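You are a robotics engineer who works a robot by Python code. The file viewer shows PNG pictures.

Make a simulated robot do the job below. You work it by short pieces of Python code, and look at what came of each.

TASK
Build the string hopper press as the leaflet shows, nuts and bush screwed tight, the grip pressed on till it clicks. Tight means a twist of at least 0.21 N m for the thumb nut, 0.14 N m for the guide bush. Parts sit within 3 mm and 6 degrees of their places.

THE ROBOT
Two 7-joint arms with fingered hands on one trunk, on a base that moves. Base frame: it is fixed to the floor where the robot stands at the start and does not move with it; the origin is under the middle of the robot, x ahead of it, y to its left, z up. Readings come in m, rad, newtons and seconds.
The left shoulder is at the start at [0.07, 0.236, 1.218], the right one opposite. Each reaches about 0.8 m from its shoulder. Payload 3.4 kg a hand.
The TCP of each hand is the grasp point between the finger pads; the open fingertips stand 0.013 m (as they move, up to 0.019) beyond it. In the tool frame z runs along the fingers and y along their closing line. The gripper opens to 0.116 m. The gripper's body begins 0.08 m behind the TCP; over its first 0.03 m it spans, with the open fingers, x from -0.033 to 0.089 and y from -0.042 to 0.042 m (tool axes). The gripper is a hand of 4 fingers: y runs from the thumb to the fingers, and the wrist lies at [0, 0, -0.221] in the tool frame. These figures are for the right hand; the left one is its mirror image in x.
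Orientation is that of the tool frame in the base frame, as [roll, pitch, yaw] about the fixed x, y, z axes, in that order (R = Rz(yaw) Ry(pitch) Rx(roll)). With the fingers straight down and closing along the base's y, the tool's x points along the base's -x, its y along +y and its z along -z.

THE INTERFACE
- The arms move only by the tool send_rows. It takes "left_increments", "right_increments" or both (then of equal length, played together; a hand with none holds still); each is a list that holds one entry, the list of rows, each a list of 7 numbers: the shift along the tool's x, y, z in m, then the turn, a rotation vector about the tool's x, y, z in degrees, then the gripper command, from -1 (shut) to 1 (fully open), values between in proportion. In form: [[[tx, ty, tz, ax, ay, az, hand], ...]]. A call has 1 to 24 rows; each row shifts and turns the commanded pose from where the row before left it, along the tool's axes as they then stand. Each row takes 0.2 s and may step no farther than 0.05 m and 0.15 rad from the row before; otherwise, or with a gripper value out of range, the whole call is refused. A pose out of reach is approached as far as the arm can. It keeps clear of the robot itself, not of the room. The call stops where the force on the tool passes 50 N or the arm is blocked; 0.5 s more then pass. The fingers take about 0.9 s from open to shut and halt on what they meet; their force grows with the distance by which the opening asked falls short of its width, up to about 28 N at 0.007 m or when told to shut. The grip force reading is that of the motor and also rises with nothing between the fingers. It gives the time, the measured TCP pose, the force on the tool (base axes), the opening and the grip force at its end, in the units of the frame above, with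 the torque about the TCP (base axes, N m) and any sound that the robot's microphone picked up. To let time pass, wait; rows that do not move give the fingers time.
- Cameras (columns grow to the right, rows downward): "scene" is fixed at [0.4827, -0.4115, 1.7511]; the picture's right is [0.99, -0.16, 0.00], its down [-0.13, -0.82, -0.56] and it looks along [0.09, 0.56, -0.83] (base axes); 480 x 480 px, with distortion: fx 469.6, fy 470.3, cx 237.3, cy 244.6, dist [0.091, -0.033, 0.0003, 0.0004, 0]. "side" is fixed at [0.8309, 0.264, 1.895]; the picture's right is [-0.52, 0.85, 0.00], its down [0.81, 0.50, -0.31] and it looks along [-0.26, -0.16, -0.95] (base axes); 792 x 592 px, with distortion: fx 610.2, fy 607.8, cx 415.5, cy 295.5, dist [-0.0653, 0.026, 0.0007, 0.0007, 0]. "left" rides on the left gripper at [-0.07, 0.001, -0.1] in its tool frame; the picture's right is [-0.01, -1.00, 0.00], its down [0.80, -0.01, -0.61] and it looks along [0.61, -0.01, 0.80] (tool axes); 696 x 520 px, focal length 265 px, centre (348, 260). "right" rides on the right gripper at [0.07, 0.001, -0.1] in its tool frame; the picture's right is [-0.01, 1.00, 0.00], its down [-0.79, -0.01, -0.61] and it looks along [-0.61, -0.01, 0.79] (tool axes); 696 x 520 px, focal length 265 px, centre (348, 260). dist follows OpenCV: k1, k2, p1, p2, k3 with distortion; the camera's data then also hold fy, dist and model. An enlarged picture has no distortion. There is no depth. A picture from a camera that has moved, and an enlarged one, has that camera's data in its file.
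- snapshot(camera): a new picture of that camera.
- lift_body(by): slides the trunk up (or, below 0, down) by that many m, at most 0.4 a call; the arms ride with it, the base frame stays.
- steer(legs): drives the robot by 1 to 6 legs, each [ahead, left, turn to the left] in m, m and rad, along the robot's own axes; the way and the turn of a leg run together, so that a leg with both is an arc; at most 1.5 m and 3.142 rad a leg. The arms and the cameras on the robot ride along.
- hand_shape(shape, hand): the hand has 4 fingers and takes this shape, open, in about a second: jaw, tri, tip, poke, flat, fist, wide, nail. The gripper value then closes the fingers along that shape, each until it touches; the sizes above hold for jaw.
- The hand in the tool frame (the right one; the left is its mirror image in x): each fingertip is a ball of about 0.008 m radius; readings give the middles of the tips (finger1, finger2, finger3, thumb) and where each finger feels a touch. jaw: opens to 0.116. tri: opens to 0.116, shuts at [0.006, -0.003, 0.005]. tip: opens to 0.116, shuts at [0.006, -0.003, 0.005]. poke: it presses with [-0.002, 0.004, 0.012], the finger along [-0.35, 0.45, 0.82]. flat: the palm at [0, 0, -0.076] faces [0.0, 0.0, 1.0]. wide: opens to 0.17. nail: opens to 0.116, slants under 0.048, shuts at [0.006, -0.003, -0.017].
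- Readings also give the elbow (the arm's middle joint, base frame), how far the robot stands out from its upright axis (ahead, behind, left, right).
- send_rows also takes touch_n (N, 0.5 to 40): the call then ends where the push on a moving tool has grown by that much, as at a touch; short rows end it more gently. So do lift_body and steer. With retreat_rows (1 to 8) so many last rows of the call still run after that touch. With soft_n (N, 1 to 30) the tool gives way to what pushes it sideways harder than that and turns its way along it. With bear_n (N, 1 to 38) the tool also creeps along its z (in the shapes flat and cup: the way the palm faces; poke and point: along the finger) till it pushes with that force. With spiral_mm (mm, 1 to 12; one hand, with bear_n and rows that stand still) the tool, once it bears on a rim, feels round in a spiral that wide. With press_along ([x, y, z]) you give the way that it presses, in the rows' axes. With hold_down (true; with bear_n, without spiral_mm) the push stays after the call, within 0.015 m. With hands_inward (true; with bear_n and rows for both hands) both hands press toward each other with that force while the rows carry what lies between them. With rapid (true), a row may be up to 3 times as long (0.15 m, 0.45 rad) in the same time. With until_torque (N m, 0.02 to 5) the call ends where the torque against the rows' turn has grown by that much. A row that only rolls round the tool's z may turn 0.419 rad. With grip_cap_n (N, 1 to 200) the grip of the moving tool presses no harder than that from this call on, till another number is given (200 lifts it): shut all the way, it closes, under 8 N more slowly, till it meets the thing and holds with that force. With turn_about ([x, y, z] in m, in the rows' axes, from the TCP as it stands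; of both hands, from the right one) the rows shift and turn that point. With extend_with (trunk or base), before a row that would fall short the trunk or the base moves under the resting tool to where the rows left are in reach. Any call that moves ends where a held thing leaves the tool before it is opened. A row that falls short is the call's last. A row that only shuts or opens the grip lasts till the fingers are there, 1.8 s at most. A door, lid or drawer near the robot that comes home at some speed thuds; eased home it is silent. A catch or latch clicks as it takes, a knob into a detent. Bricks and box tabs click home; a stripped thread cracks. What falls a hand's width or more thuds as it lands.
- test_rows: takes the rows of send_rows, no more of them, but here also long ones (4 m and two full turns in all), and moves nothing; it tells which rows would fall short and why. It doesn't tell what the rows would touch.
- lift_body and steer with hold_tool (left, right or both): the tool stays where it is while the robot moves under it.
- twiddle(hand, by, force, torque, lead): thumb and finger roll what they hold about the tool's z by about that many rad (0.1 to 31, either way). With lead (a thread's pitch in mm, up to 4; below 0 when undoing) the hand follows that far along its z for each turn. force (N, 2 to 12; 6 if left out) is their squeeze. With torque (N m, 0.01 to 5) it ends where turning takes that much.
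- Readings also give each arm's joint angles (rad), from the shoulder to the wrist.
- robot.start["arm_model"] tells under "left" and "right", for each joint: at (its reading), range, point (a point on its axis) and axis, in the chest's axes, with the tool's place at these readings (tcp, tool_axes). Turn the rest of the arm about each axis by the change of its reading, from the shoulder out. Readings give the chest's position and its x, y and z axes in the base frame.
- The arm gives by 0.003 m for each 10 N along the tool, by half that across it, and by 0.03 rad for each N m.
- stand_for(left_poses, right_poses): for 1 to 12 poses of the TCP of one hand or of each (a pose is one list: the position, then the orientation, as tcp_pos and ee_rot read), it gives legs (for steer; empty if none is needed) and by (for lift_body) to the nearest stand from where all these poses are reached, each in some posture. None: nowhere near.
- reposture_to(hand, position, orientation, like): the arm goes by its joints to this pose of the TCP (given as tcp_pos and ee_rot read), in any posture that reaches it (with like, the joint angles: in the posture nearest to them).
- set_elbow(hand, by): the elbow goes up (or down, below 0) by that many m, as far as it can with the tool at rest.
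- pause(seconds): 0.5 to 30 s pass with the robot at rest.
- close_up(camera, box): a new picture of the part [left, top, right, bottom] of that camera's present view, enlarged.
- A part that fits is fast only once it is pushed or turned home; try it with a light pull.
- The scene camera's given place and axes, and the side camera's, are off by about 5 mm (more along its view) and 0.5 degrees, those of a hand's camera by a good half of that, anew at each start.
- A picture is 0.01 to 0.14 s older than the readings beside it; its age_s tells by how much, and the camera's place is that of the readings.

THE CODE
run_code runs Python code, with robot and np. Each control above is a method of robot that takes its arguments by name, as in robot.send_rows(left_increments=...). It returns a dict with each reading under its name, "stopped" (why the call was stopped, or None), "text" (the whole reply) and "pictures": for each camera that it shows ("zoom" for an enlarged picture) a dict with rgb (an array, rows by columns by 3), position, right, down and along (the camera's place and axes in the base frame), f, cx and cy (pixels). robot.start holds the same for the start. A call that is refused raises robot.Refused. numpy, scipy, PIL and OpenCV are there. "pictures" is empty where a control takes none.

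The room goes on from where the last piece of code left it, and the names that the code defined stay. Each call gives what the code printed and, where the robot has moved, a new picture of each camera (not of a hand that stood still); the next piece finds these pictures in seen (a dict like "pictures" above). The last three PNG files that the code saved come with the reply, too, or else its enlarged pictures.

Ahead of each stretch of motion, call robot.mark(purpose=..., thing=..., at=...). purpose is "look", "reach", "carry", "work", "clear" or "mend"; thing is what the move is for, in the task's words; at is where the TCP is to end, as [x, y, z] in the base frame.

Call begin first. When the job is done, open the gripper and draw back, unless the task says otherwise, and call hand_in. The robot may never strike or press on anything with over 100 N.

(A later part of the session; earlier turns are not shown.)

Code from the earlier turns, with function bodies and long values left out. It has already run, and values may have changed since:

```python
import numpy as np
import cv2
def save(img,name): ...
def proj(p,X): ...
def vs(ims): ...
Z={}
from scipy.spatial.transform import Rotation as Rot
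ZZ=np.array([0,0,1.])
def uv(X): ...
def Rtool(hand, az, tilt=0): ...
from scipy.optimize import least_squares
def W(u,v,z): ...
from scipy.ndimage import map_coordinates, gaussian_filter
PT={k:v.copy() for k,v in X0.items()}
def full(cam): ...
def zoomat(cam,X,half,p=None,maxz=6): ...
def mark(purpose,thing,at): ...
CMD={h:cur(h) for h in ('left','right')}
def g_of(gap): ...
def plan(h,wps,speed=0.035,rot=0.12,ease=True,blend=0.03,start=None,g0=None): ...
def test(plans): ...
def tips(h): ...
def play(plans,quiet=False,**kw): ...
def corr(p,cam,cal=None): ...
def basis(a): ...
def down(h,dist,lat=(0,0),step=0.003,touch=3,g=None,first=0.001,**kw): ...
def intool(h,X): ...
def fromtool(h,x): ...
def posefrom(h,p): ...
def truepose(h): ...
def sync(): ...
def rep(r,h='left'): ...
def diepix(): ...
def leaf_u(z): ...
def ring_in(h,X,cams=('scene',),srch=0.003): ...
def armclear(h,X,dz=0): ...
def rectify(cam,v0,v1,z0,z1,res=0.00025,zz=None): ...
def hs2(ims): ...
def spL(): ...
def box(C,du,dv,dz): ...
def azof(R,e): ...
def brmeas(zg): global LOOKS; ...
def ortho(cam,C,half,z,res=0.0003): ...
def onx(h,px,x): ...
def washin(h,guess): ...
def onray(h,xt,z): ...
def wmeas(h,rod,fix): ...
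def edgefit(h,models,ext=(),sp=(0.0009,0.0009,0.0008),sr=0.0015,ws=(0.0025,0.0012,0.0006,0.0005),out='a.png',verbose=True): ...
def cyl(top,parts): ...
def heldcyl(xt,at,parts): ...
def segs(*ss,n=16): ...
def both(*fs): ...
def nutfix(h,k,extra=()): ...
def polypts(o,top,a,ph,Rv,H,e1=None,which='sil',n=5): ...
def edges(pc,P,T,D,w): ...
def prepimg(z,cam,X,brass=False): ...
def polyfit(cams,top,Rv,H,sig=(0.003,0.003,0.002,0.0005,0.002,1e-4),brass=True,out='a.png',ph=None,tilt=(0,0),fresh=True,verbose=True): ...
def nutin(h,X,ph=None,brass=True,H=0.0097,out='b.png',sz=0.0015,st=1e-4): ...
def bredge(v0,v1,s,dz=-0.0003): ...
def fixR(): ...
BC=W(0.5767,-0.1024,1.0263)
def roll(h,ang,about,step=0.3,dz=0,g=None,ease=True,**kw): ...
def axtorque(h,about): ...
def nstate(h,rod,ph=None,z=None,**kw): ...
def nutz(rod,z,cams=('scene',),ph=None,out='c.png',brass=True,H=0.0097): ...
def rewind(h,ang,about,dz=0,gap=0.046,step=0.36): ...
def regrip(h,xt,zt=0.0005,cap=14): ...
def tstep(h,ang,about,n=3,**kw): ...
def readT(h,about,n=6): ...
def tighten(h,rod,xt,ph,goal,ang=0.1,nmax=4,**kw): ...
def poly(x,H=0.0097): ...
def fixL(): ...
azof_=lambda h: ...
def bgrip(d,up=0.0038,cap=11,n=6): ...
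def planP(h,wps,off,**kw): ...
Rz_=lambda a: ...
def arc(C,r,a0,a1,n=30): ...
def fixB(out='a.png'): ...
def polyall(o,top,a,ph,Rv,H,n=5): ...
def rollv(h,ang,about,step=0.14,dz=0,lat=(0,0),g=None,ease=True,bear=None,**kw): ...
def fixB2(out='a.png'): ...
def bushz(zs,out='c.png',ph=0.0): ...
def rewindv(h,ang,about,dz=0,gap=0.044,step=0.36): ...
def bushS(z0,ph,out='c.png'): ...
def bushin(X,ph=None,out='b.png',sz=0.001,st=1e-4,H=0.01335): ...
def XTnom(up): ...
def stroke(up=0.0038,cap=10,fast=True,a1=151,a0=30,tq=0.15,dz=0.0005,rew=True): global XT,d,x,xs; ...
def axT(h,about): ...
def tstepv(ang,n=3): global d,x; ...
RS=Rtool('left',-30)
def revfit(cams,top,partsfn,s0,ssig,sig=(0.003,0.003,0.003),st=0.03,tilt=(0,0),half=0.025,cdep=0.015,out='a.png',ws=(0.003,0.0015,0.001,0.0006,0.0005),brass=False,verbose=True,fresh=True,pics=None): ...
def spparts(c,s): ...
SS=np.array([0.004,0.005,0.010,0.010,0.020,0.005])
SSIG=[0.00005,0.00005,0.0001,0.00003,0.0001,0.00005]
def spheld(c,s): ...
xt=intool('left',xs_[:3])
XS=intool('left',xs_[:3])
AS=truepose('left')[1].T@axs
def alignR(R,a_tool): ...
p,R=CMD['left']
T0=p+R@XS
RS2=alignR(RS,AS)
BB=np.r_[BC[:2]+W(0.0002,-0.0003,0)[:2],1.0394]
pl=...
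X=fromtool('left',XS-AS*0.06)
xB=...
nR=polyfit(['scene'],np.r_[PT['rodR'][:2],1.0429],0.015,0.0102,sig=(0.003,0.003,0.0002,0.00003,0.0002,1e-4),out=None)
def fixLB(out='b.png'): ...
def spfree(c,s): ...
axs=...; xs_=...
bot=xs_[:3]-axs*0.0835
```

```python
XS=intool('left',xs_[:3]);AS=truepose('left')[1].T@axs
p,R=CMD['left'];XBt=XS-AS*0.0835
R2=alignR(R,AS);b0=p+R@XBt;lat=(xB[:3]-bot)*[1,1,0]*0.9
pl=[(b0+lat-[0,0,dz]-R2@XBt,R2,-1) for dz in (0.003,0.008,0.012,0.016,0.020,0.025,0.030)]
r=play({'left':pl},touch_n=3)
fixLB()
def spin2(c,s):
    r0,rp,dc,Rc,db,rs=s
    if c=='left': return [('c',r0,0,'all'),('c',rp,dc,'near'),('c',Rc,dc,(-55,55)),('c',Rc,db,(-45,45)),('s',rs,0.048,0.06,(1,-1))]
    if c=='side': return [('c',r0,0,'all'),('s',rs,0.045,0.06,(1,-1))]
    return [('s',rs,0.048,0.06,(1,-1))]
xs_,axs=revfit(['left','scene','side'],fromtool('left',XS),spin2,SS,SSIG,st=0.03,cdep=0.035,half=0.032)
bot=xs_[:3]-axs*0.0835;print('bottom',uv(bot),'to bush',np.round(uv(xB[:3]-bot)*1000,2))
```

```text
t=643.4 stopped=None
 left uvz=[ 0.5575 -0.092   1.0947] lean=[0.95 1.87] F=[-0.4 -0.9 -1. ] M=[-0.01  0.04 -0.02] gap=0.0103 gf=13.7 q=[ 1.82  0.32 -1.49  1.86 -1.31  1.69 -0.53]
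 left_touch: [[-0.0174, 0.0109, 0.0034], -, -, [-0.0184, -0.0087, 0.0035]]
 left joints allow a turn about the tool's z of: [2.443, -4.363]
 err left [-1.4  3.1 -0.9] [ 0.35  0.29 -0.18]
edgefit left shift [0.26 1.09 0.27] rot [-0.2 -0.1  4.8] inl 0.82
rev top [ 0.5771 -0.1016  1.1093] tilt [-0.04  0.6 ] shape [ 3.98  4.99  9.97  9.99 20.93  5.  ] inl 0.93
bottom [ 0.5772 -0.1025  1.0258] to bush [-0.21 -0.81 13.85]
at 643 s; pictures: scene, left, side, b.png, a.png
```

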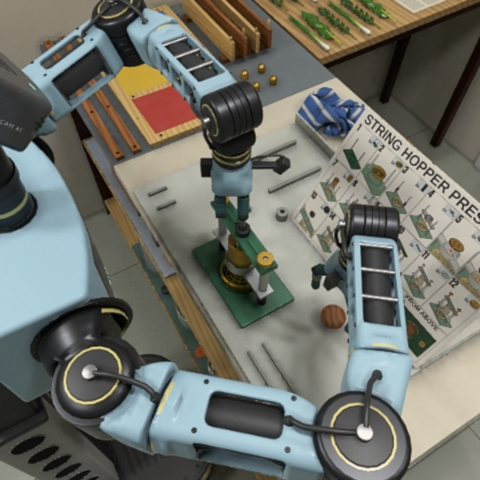

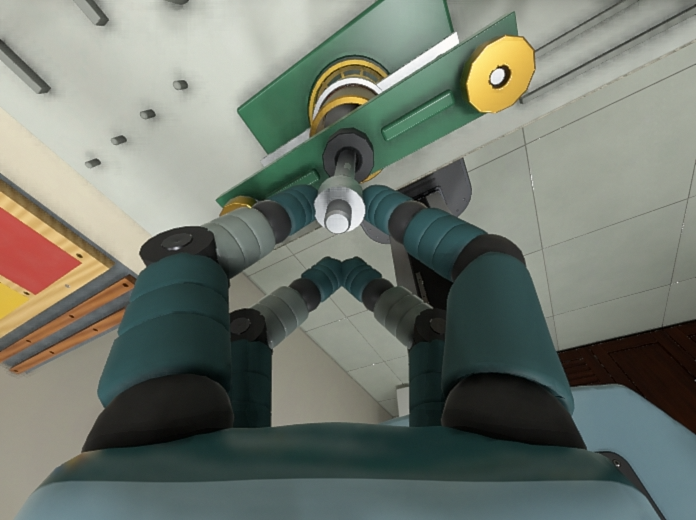

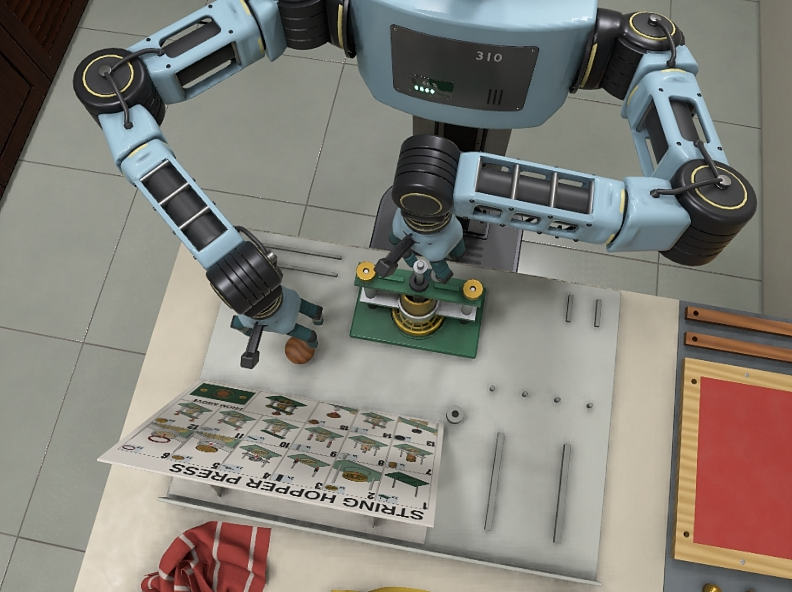

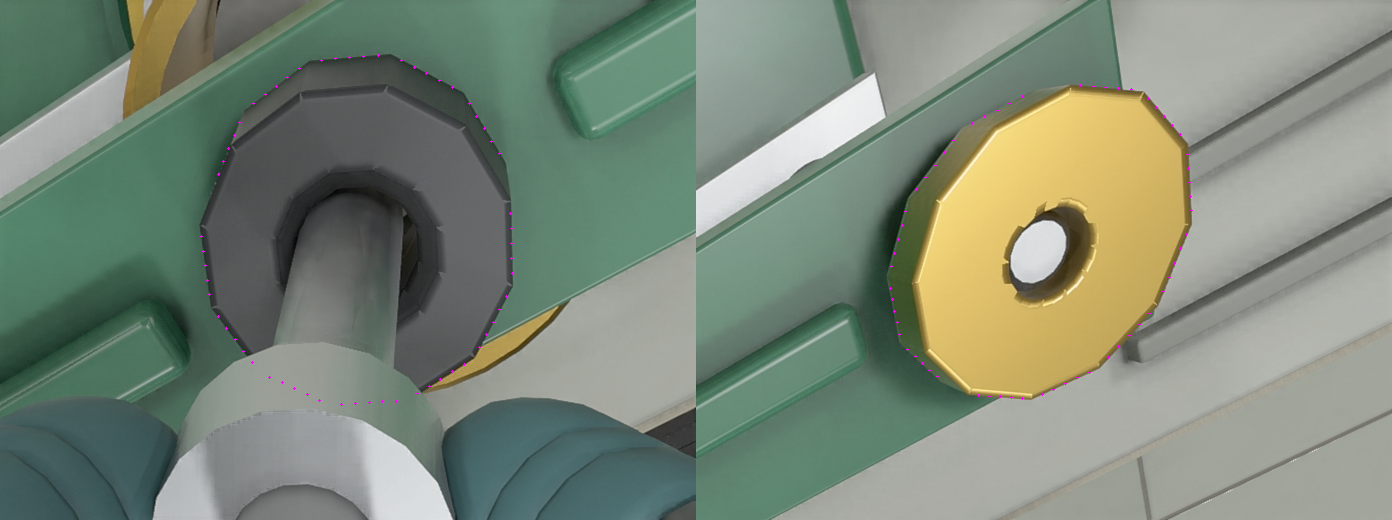

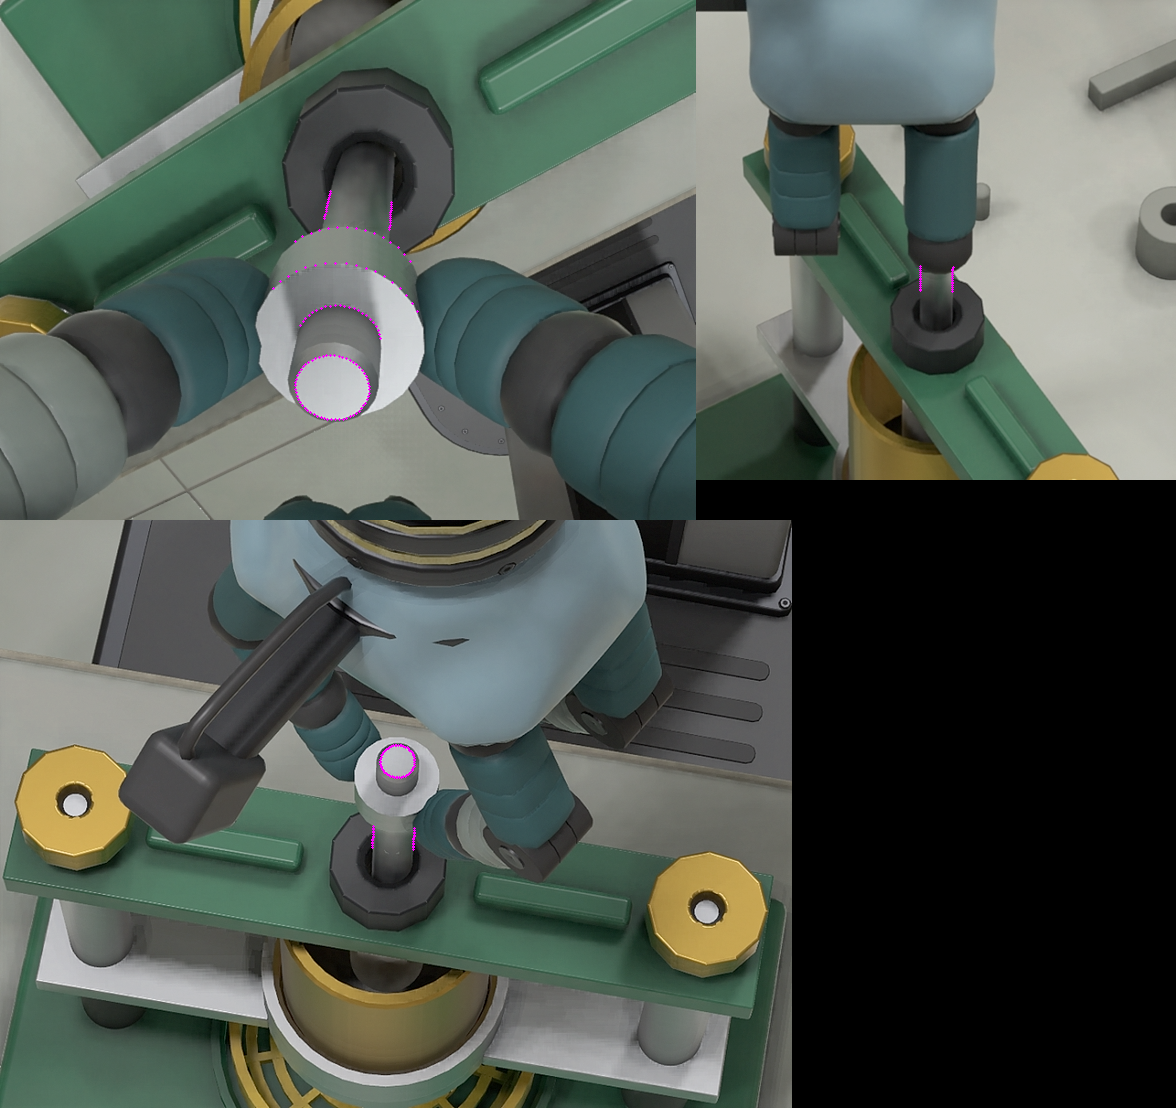

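```python
r=down('left',0.046,lat=(-0.0002,-0.001),step=0.004,touch=3,first=0.003)
print(r['stopped'],r.get('sound'))
fixLB()
def spin3(c,s):
    r0,rp,dc,Rc,db,rs=s
    if c=='left': return [('c',r0,0,'all'),('c',rp,dc,'near'),('c',Rc,dc,(-55,55)),('c',Rc,db,(-45,45))]
    return [('c',r0,0,'all')]
xs_,axs=revfit(['left','side'],fromtool('left',XS),spin3,SS,SSIG,st=0.01,cdep=0.02,half=0.025)
bot=xs_[:3]-axs*0.0835;print('bottom',uv(bot),'to bush',np.round(uv(xB[:3]-bot)*1000,2))
```

```text
t=645.7 stopped=stopped in row 9 (left hand): the force on the tool changed by as much as was asked; the commanded pose now lies on the row's line, as far along as the tool got
 left uvz=[ 0.5594 -0.0942  1.0651] lean=[0.95 1.87] F=[ 0.2 -0.2  0.7] M=[-0.02  0.02 -0.02] gap=0.0104 gf=14.1 q=[ 1.79  0.33 -1.54  1.88 -1.36  1.63 -0.52]
 left_touch: [[-0.0186, 0.0092, 0.0036], -, -, [-0.0189, -0.0086, 0.0034]]
 left joints allow a turn about the tool's z of: [2.443, -4.363]
 stopped in row 9 (left hand): the force on the tool changed by as much as was asked; the commanded pose now lies on the row's line, as far along as the tool got
 err left [ 0.8  1.1 14.3] [ 0.03 -0.02 -0.24]
stopped in row 9 (left hand): the force on the tool changed by as much as was asked; the commanded pose now lies on the row's line, as far along as the tool got None
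edgefit left shift [-0.8   1.3   0.96] rot [-0.2 -0.5  0. ] inl 0.72
rev top [ 0.5774 -0.1048  1.0798] tilt [ 0.58 -2.05] shape [ 3.99  4.99  9.99 10.   21.21  5.  ] inl 0.99
bottom [ 0.5766 -0.1018  0.9964] to bush [ 0.35 -1.48 43.31]
at 646 s; pictures: scene, left, side, b.png, a.png
```

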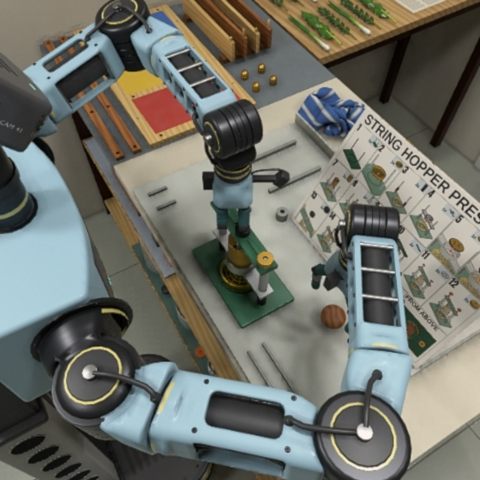

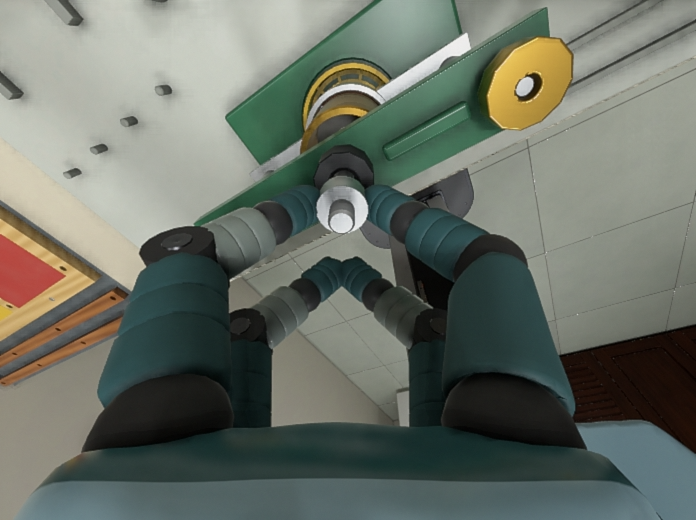

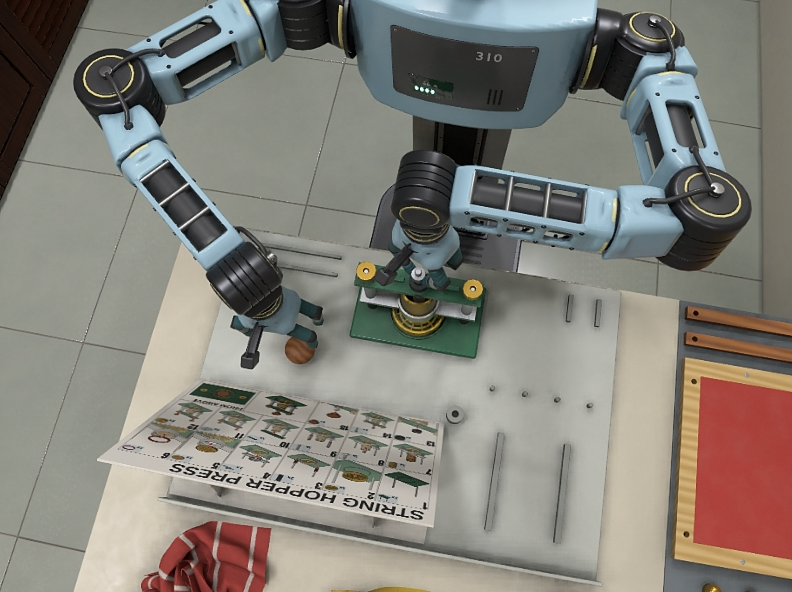

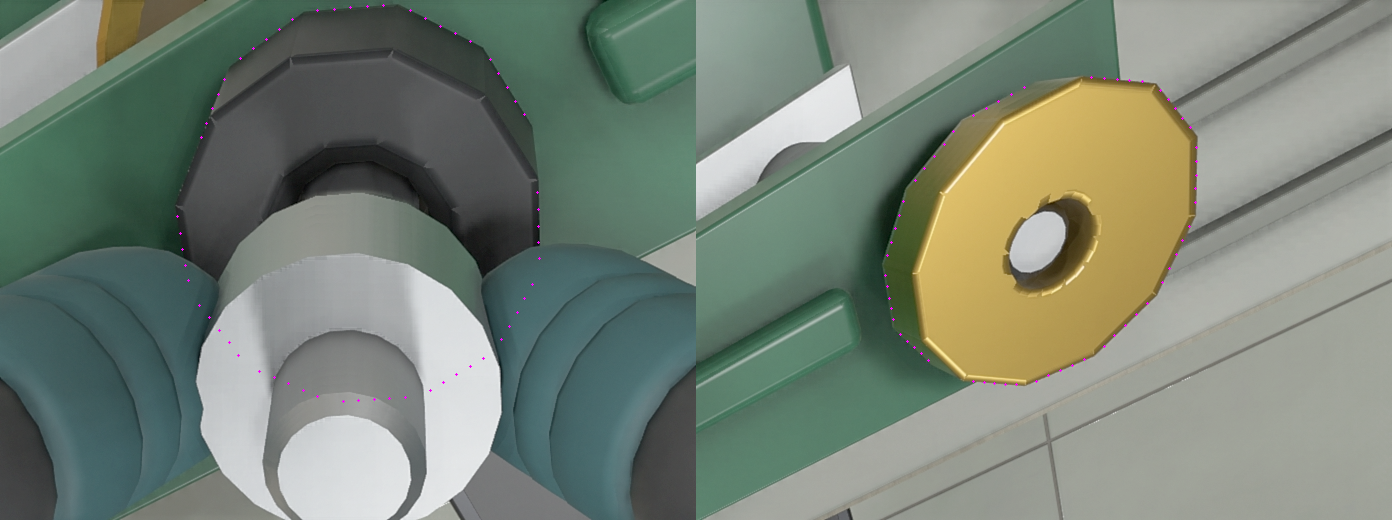

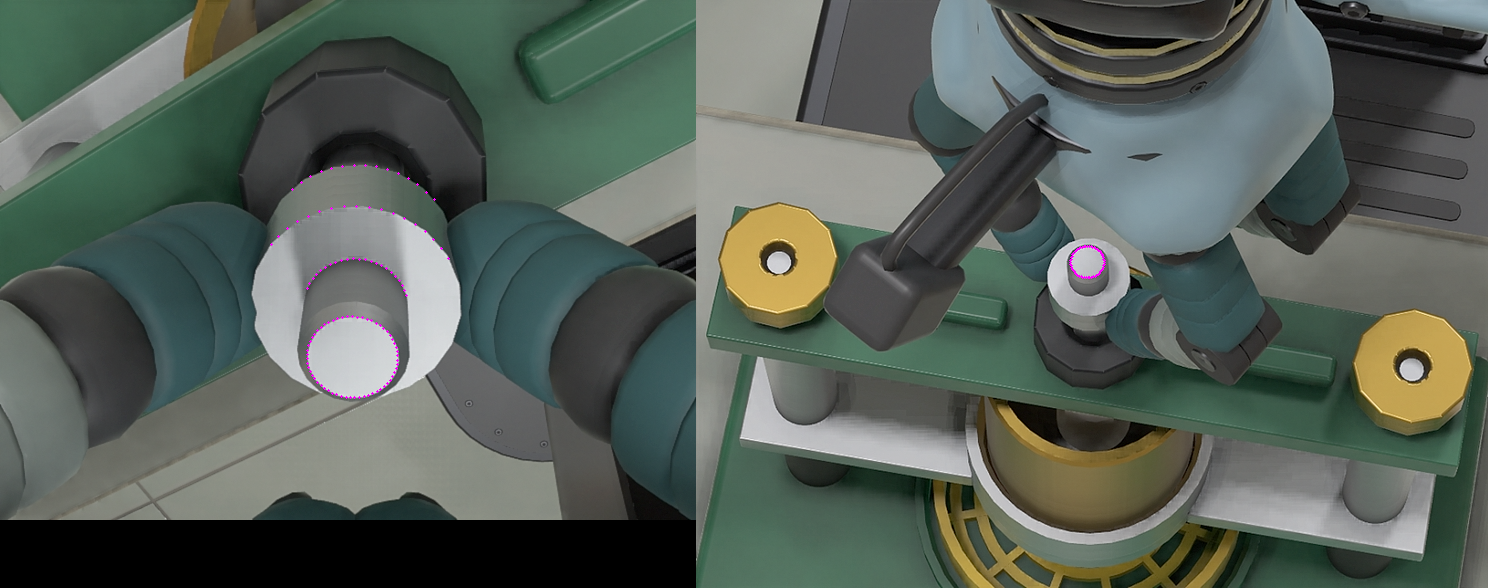

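```python
p,R=CMD['left'];g1=g_of(0.038)
plL=[(p,R,g_of(0.03)),(p,R,g1)]+plan('left',[(p+[0,0,0.045],R,g1),(W(0.63,0.10,1.11),Rtool('left',2),g1)],speed=0.028,rot=0.12,g0=g1,blend=0.014)
for q,Rq,g in plL: print(uv(q))
mark('clear','spindle',plL[-1][0])
r=play({'left':plL})
def sptop(c,s):
    r0,rp,dc,Rc,db,rs=s
    if c=='side': return [('c',r0,0,'all'),('c',Rc,dc,(-120,120)),('c',Rc,db,(-60,60))]
    return [('c',r0,0,'all'),('s',rp,0.002,0.006,(1,-1)),('s',Rc,dc+0.001,db-0.001,(1,-1)),('c',Rc,db,(-70,70)),('s',rs,0.033,0.039,(1,-1))]
xs_,axs=revfit(['scene','side'],xs_[:3],sptop,SS,SSIG,st=0.02,cdep=0.02,half=0.025)
full('left');save(zoomat('left',xs_[:3]-[0,0,0.04],0.04)['rgb'],'b.png')
```

```text
[ 0.5607 -0.0964  1.0667]
[ 0.5607 -0.0964  1.0667]
[ 0.5607 -0.0964  1.0802]
[ 0.5613 -0.095   1.1055]
[ 0.5682 -0.0754  1.1115]
[ 0.5771 -0.0499  1.1113]
[ 0.5861 -0.0245  1.1111]
[0.5951 0.0009 1.1109]
[0.604  0.0263 1.1106]
[0.613  0.0517 1.1104]
[0.6219 0.0771 1.1102]
[0.6278 0.0936 1.1101]
[0.63 0.1  1.11]
t=650.4 stopped=None
 left uvz=[0.6306 0.102  1.1108] lean=[ 0.01 -0.26] F=[ 0.9 -0.  -0.4] M=[-0.01 -0.02  0.02] gap=0.0379 gf=0.0 q=[ 1.84  0.91 -1.51  1.9  -1.32  1.77 -0.51]
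 left joints allow a turn about the tool's z of: [2.443, -3.491]
 err left [0.6 2.  0.8] [-0.26 -0.01 -0.09]
rev top [ 0.5766 -0.1041  1.0798] tilt [-0.3  -1.54] shape [ 3.98  5.   10.    9.96 21.27  5.02] inl 0.87
at 650 s; pictures: scene, left, side, a.png, b.png
```

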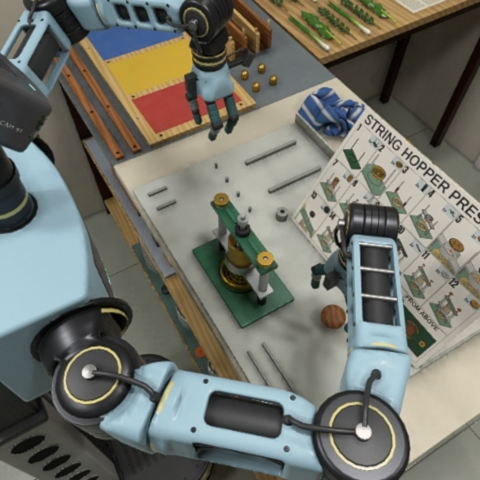

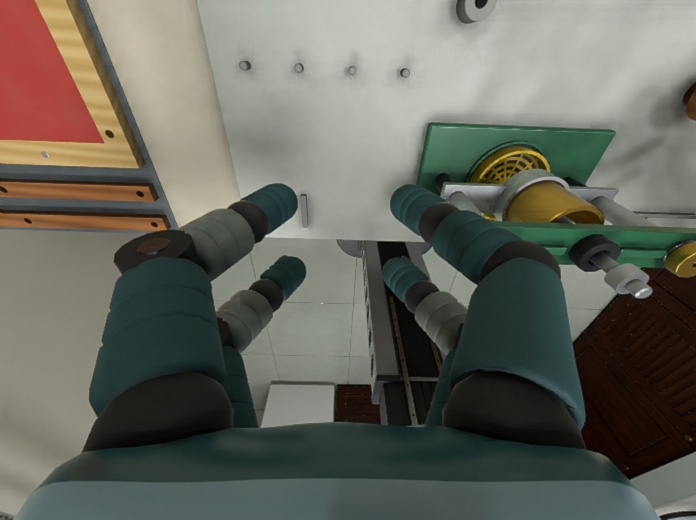

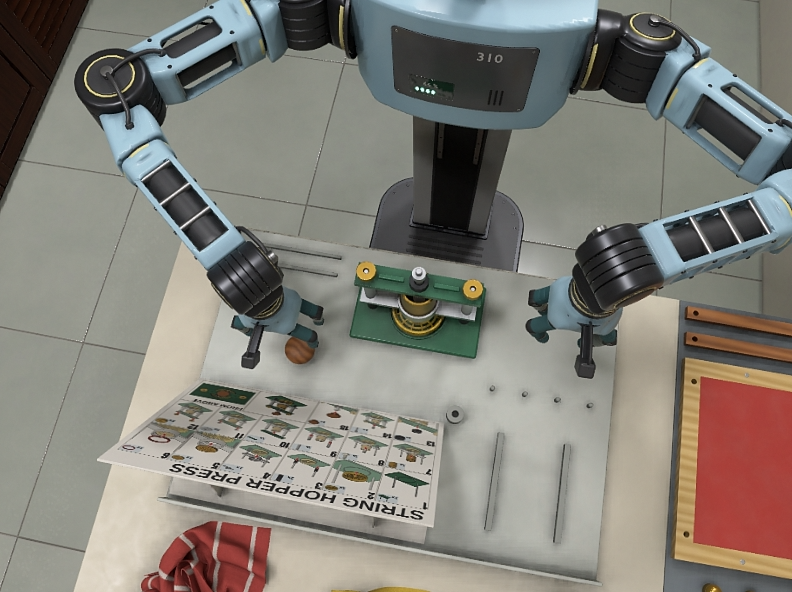

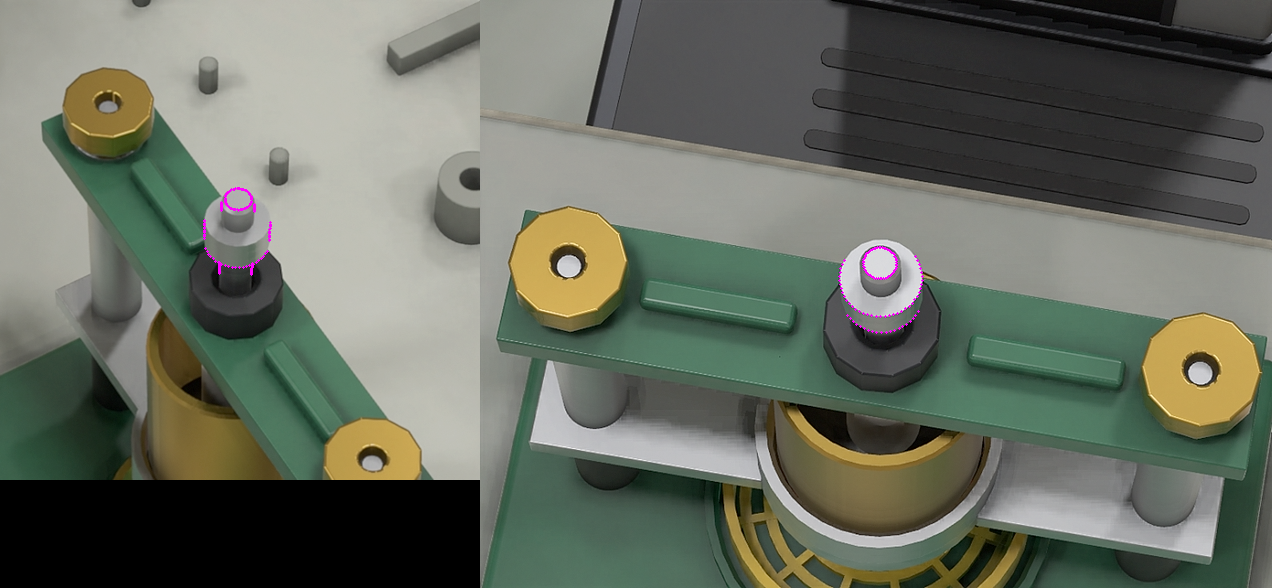

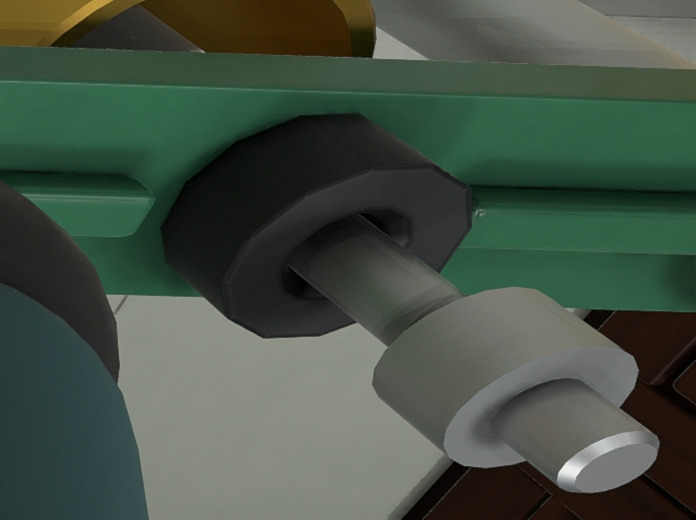

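```python
SPT2=xs_[:3].copy();SPA=axs.copy()
def knparts(c,s):
    R,d1,d2,rt,rn,Hh=s
    if c=='right': return [('c',R,d1,(80,280)),('c',R,d2,(-75,75))]
    if c=='side': return [('c',R,d1,(80,200)),('c',R,d2,(-75,75))]
    if c=='scene': return [('c',R,d1,(90,125)),('c',R,d1,(235,270)),('c',R,d2,(-75,75))]
    if c=='k_left': return [('c',rt,0,(140,220)),('s',R,d1+0.001,d2-0.001,(1,-1)),('c',R,d2,(-60,60)),('c',rn,Hh,(-60,60)),('s',rn,Hh-0.008,Hh-0.002,(1,-1))]
    if c=='k_right': return [('c',R,d1,(90,115)),('c',R,d1,(245,270)),('c',R,d2,(-70,70)),('c',rn,Hh,(-40,40))]
pics={'k_left':Z['kn_left'],'k_right':Z['kn_right']}
xk,axk=revfit(['right','side','scene','k_left','k_right'],W(0.672,-0.296,0.896),knparts,[0.025,0.004,0.012,0.019,0.013,0.034],[0.002,0.003,0.003,0.003,0.002,0.003],st=1e-4,cdep=0.012,half=0.04,pics=pics,ws=(0.005,0.003,0.002,0.001,0.0008))
```

```text
rev top [ 0.6748 -0.2931  0.8927] tilt [-0.  0.] shape [25.29 -0.78  7.29 19.18  8.29 36.25] inl 0.29
at 650 s; pictures: a.png
```

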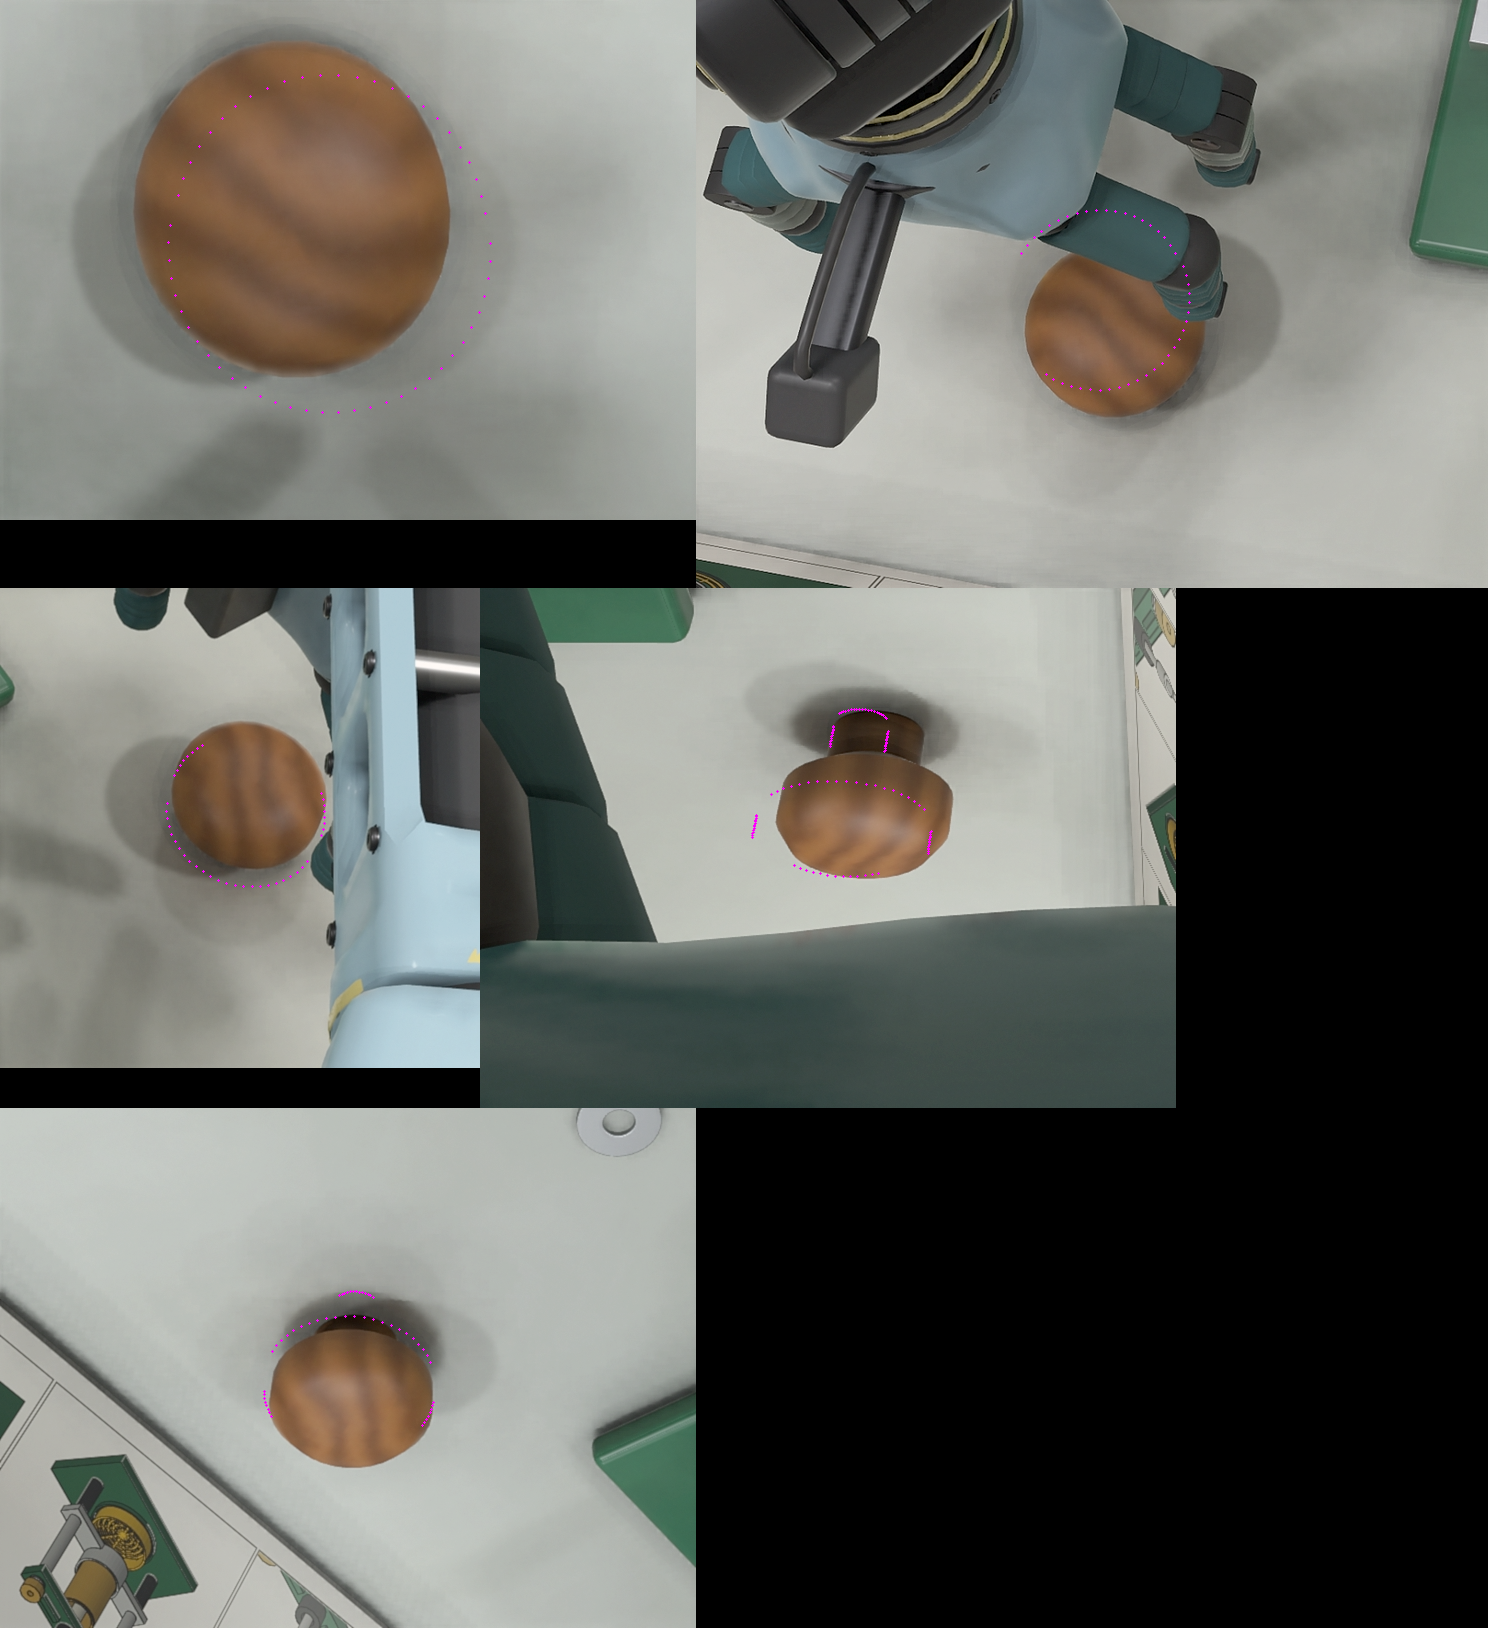

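```python
def knparts(c,s):
    R,d1,d2,rt,rn,Hh=s
    if c=='right': return [('c',R,d1,(80,280)),('c',R,d2,(-75,75))]
    if c=='k_side': return [('c',R,d1,(80,280)),('c',R,d2,(-75,75))]
    if c=='scene': return [('c',R,d1,(235,270)),('c',R,d1,(110,130)),('c',R,d2,(-75,60))]
    if c=='k_left': return [('c',rt,0,(140,220)),('s',R,d1+0.001,d2-0.001,(1,-1)),('c',rn,Hh,(-60,60)),('s',rn,Hh-0.008,Hh-0.002,(1,-1))]
    if c=='k_right': return [('c',R,d1,(90,115)),('c',R,d1,(245,270)),('c',R,d2,(45,75)),('c',R,d2,(-75,-45)),('c',rn,Hh,(-40,40))]
pics={'k_left':Z['kn_left'],'k_right':Z['kn_right'],'k_side':Z['kn_side']}
xk,axk=revfit(['right','k_side','scene','k_left','k_right'],W(0.6815,-0.2875,0.894),knparts,[0.025,0.004,0.012,0.019,0.014,0.032],[0.002,0.003,0.003,0.003,0.002,0.003],st=1e-4,cdep=0.012,half=0.04,pics=pics,ws=(0.005,0.003,0.002,0.001,0.0008),brass=True)
```

```text
rev top [ 0.6812 -0.2875  0.8952] tilt [-0.  0.] shape [24.5   0.9  15.89 19.91 13.56 32.97] inl 0.54
at 650 s; pictures: a.png
```

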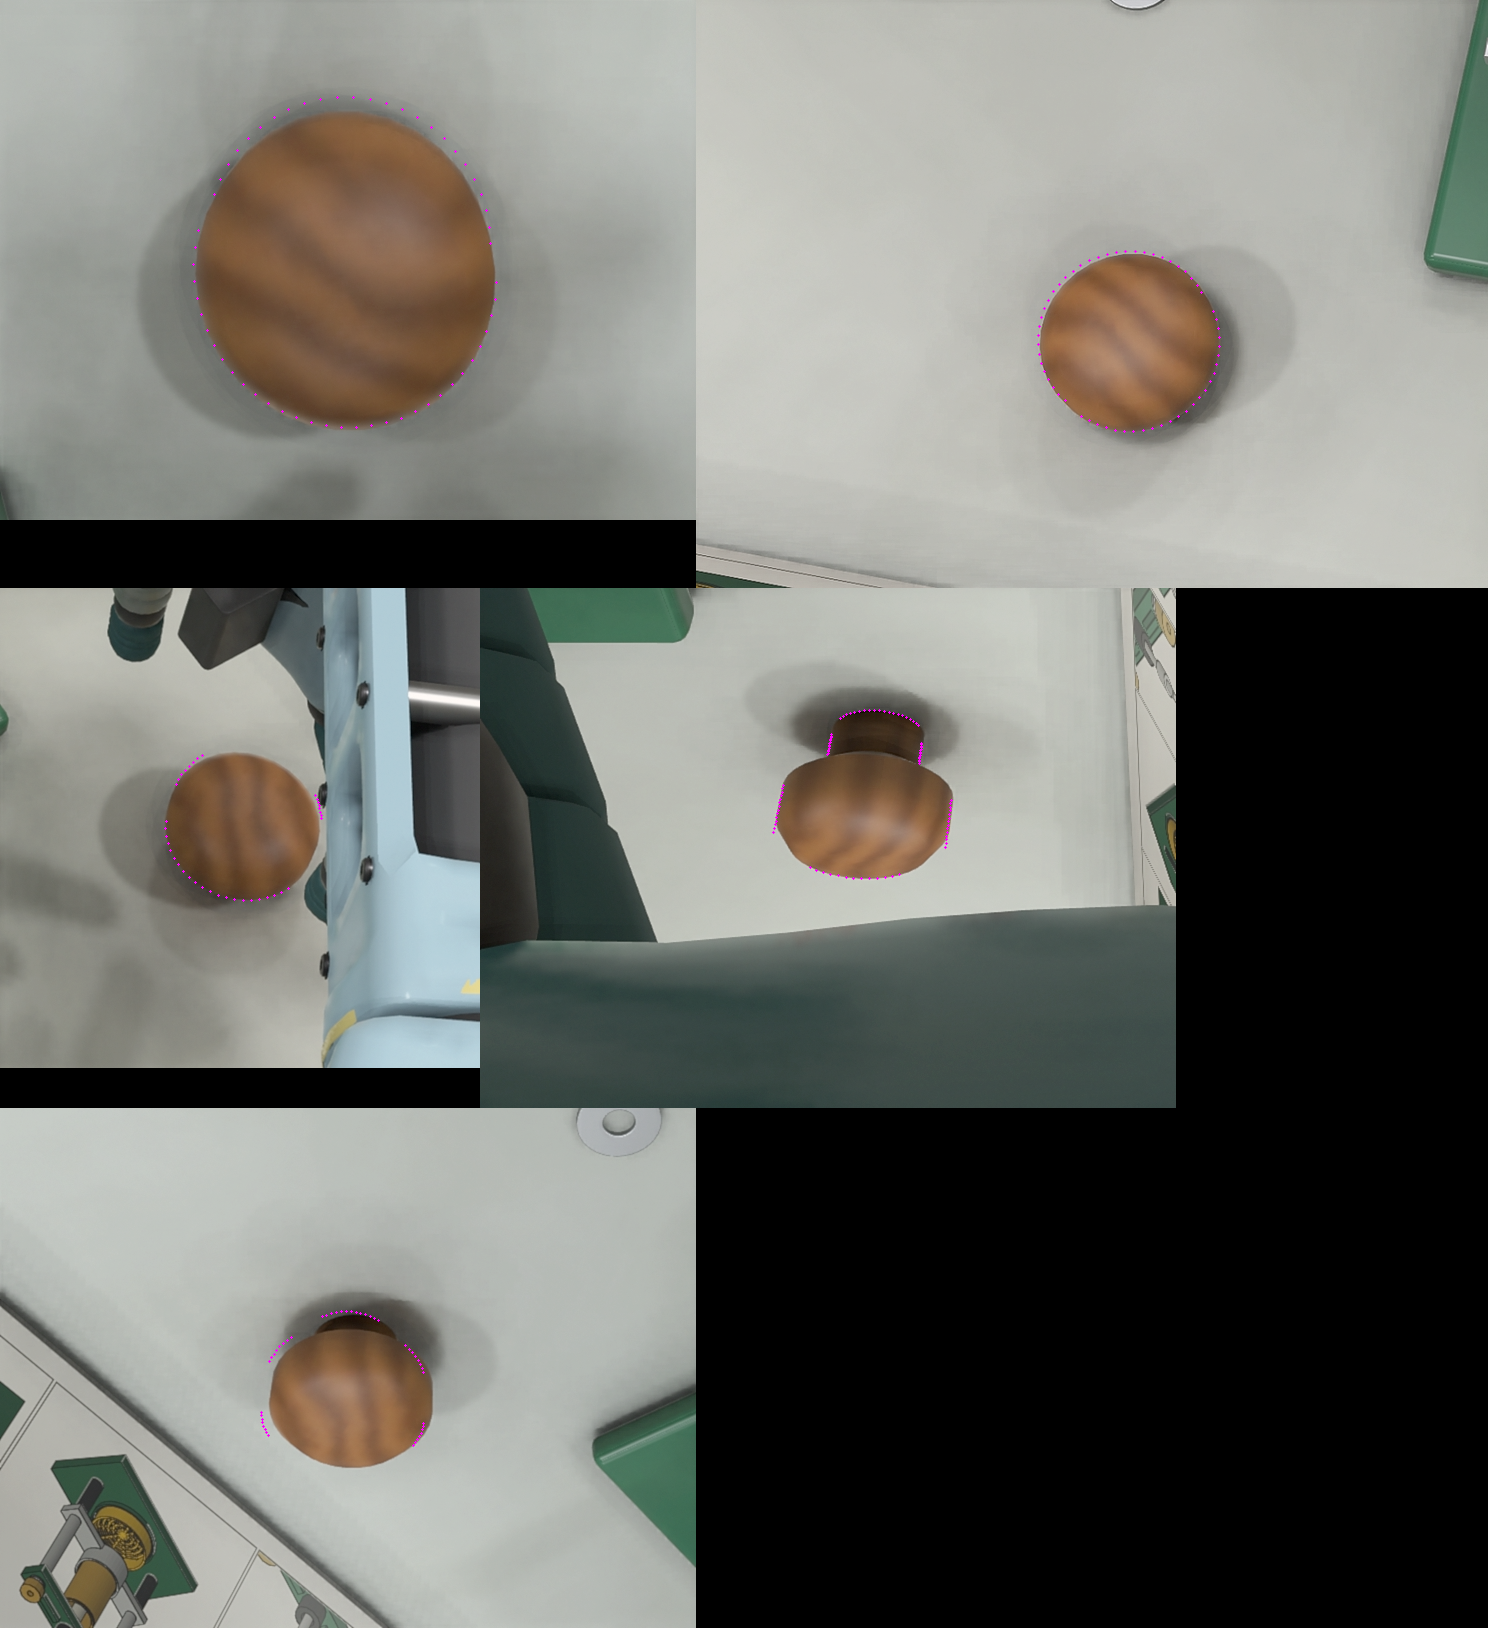

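```python
from scipy.spatial import ConvexHull
def kncontour(z,thr=0.12,amin=300):
    c=gaussian_filter(z['rgb'].astype(np.float32),(0.8,0.8,0));s=(c[...,0]-c[...,2])/(c[...,0]+c[...,2]+12)
    m=((s>thr)&(c[...,0]>1.18*c[...,1])).astype(np.uint8);m=cv2.morphologyEx(m,cv2.MORPH_CLOSE,np.ones((5,5),np.uint8))
    cs,_=cv2.findContours(m,cv2.RETR_EXTERNAL,cv2.CHAIN_APPROX_NONE);c0=max(cs,key=cv2.contourArea)[:,0,:].astype(float)
    return c0[::max(1,len(c0)//150)]
def sdpoly(Q,V):
    A=V;B=np.roll(V,-1,0);E=B-A;t=np.clip(((Q[:,None]-A)*E).sum(2)/(E*E).sum(1),0,1);dd=np.linalg.norm(Q[:,None]-(A+t[...,None]*E),axis=2).min(1)
    cr=E[:,0]*(Q[:,None,1]-A[:,1])-E[:,1]*(Q[:,None,0]-A[:,0]);ins=(cr>0).all(1)|(cr<0).all(1)
    return np.where(ins,-dd,dd)
def knhulls(pc,top,a,s):
    rt,R,d1,d2,rb,d3,rn,Hh=s;e1,e2=basis(a);t=np.linspace(0,2*np.pi,49)[:-1,None];ring=lambda r,d:top-a*d+r*(np.cos(t)*e1+np.sin(t)*e2)
    out=[]
    for rs in ([(rt,0),(R,d1),(R,d2),(rb,d3)],[(rn,d2),(rn,Hh)]):
        q=proj(pc,np.vstack([ring(*k) for k in rs]));out.append(q[ConvexHull(q).vertices])
    return out
def knfit(cams,top,s0,ssig,sig=(0.003,)*3,st=1e-4,pics=None,out='a.png',tilt=(0,0),half=0.04,wt={},verbose=True):
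    D={}
    for c in cams:
        if pics and c in pics: z=pics[c];cc=c.split('_')[-1]
        else: full(c);z=zoomat(c,np.array(top)-[0,0,0.014],half);cc=c
        pc=corr(z,cc);D[c]=(z,pc,kncontour(z),((top-pc['position'])@pc['along'])/pc['f'])
    x0=np.r_[top,tilt,s0];S=np.r_[sig,st,st,ssig];ax=lambda x:np.r_[x[3],x[4],1]/np.linalg.norm([x[3],x[4],1]);x=x0.copy()
    def f(x):
        r=[]
        for c,(z,pc,Q,mm) in D.items():
            h1,h2=knhulls(pc,x[:3],ax(x),x[5:]);r.append(wt.get(c,1)*(np.minimum(sdpoly(Q,h1),sdpoly(Q,h2))+0.3)*mm/max(0.0002,0.8*mm))
        return np.r_[np.concatenate(r),(x-x0)/S*2]
    for fs in (6,2.5,1.0):
        s=least_squares(f,x,x_scale=[1e-3]*3+[.02,.02]+[1e-3]*8,loss='cauchy',f_scale=fs,max_nfev=30);x=s.x
    ims=[]
    for c,(z,pc,Q,mm) in D.items():
        im=(255*(z['rgb']/255.)**0.8).astype(np.uint8)
        for h in knhulls(pc,x[:3],ax(x),x[5:]):
            for q in h: cv2.circle(im,(int(round(q[0])),int(round(q[1]))),1,(255,0,255),-1)
        for q in Q[::2]: cv2.circle(im,(int(q[0]),int(q[1])),0,(0,255,0),-1)
        ims.append(im)
    if out: save(vs([hs2(ims[i:i+2]) for i in range(0,len(ims),2)]),out)
    if verbose: print('knob top',uv(x[:3]),'tilt',np.round(np.degrees(uv(ax(x))[:2]),2),'shape',np.round(x[5:]*1000,1),'inl %.2f'%(np.abs(s.fun[:-len(x)])<1.5).mean())
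    return x,ax(x)
xk,axk=knfit(['right','k_side','scene','k_left'],W(0.681,-0.2872,0.895),[0.019,0.0245,0.005,0.013,0.016,0.02,0.0135,0.033],[0.003,0.002,0.003,0.003,0.003,0.003,0.002,0.002],pics=pics)
```

```text
knob top [ 0.6811 -0.2876  0.8952] tilt [-0. -0.] shape [19.7 24.7  5.8 14.8 16.  20.1 13.5 32.9] inl 0.76
at 650 s; pictures: a.png
```

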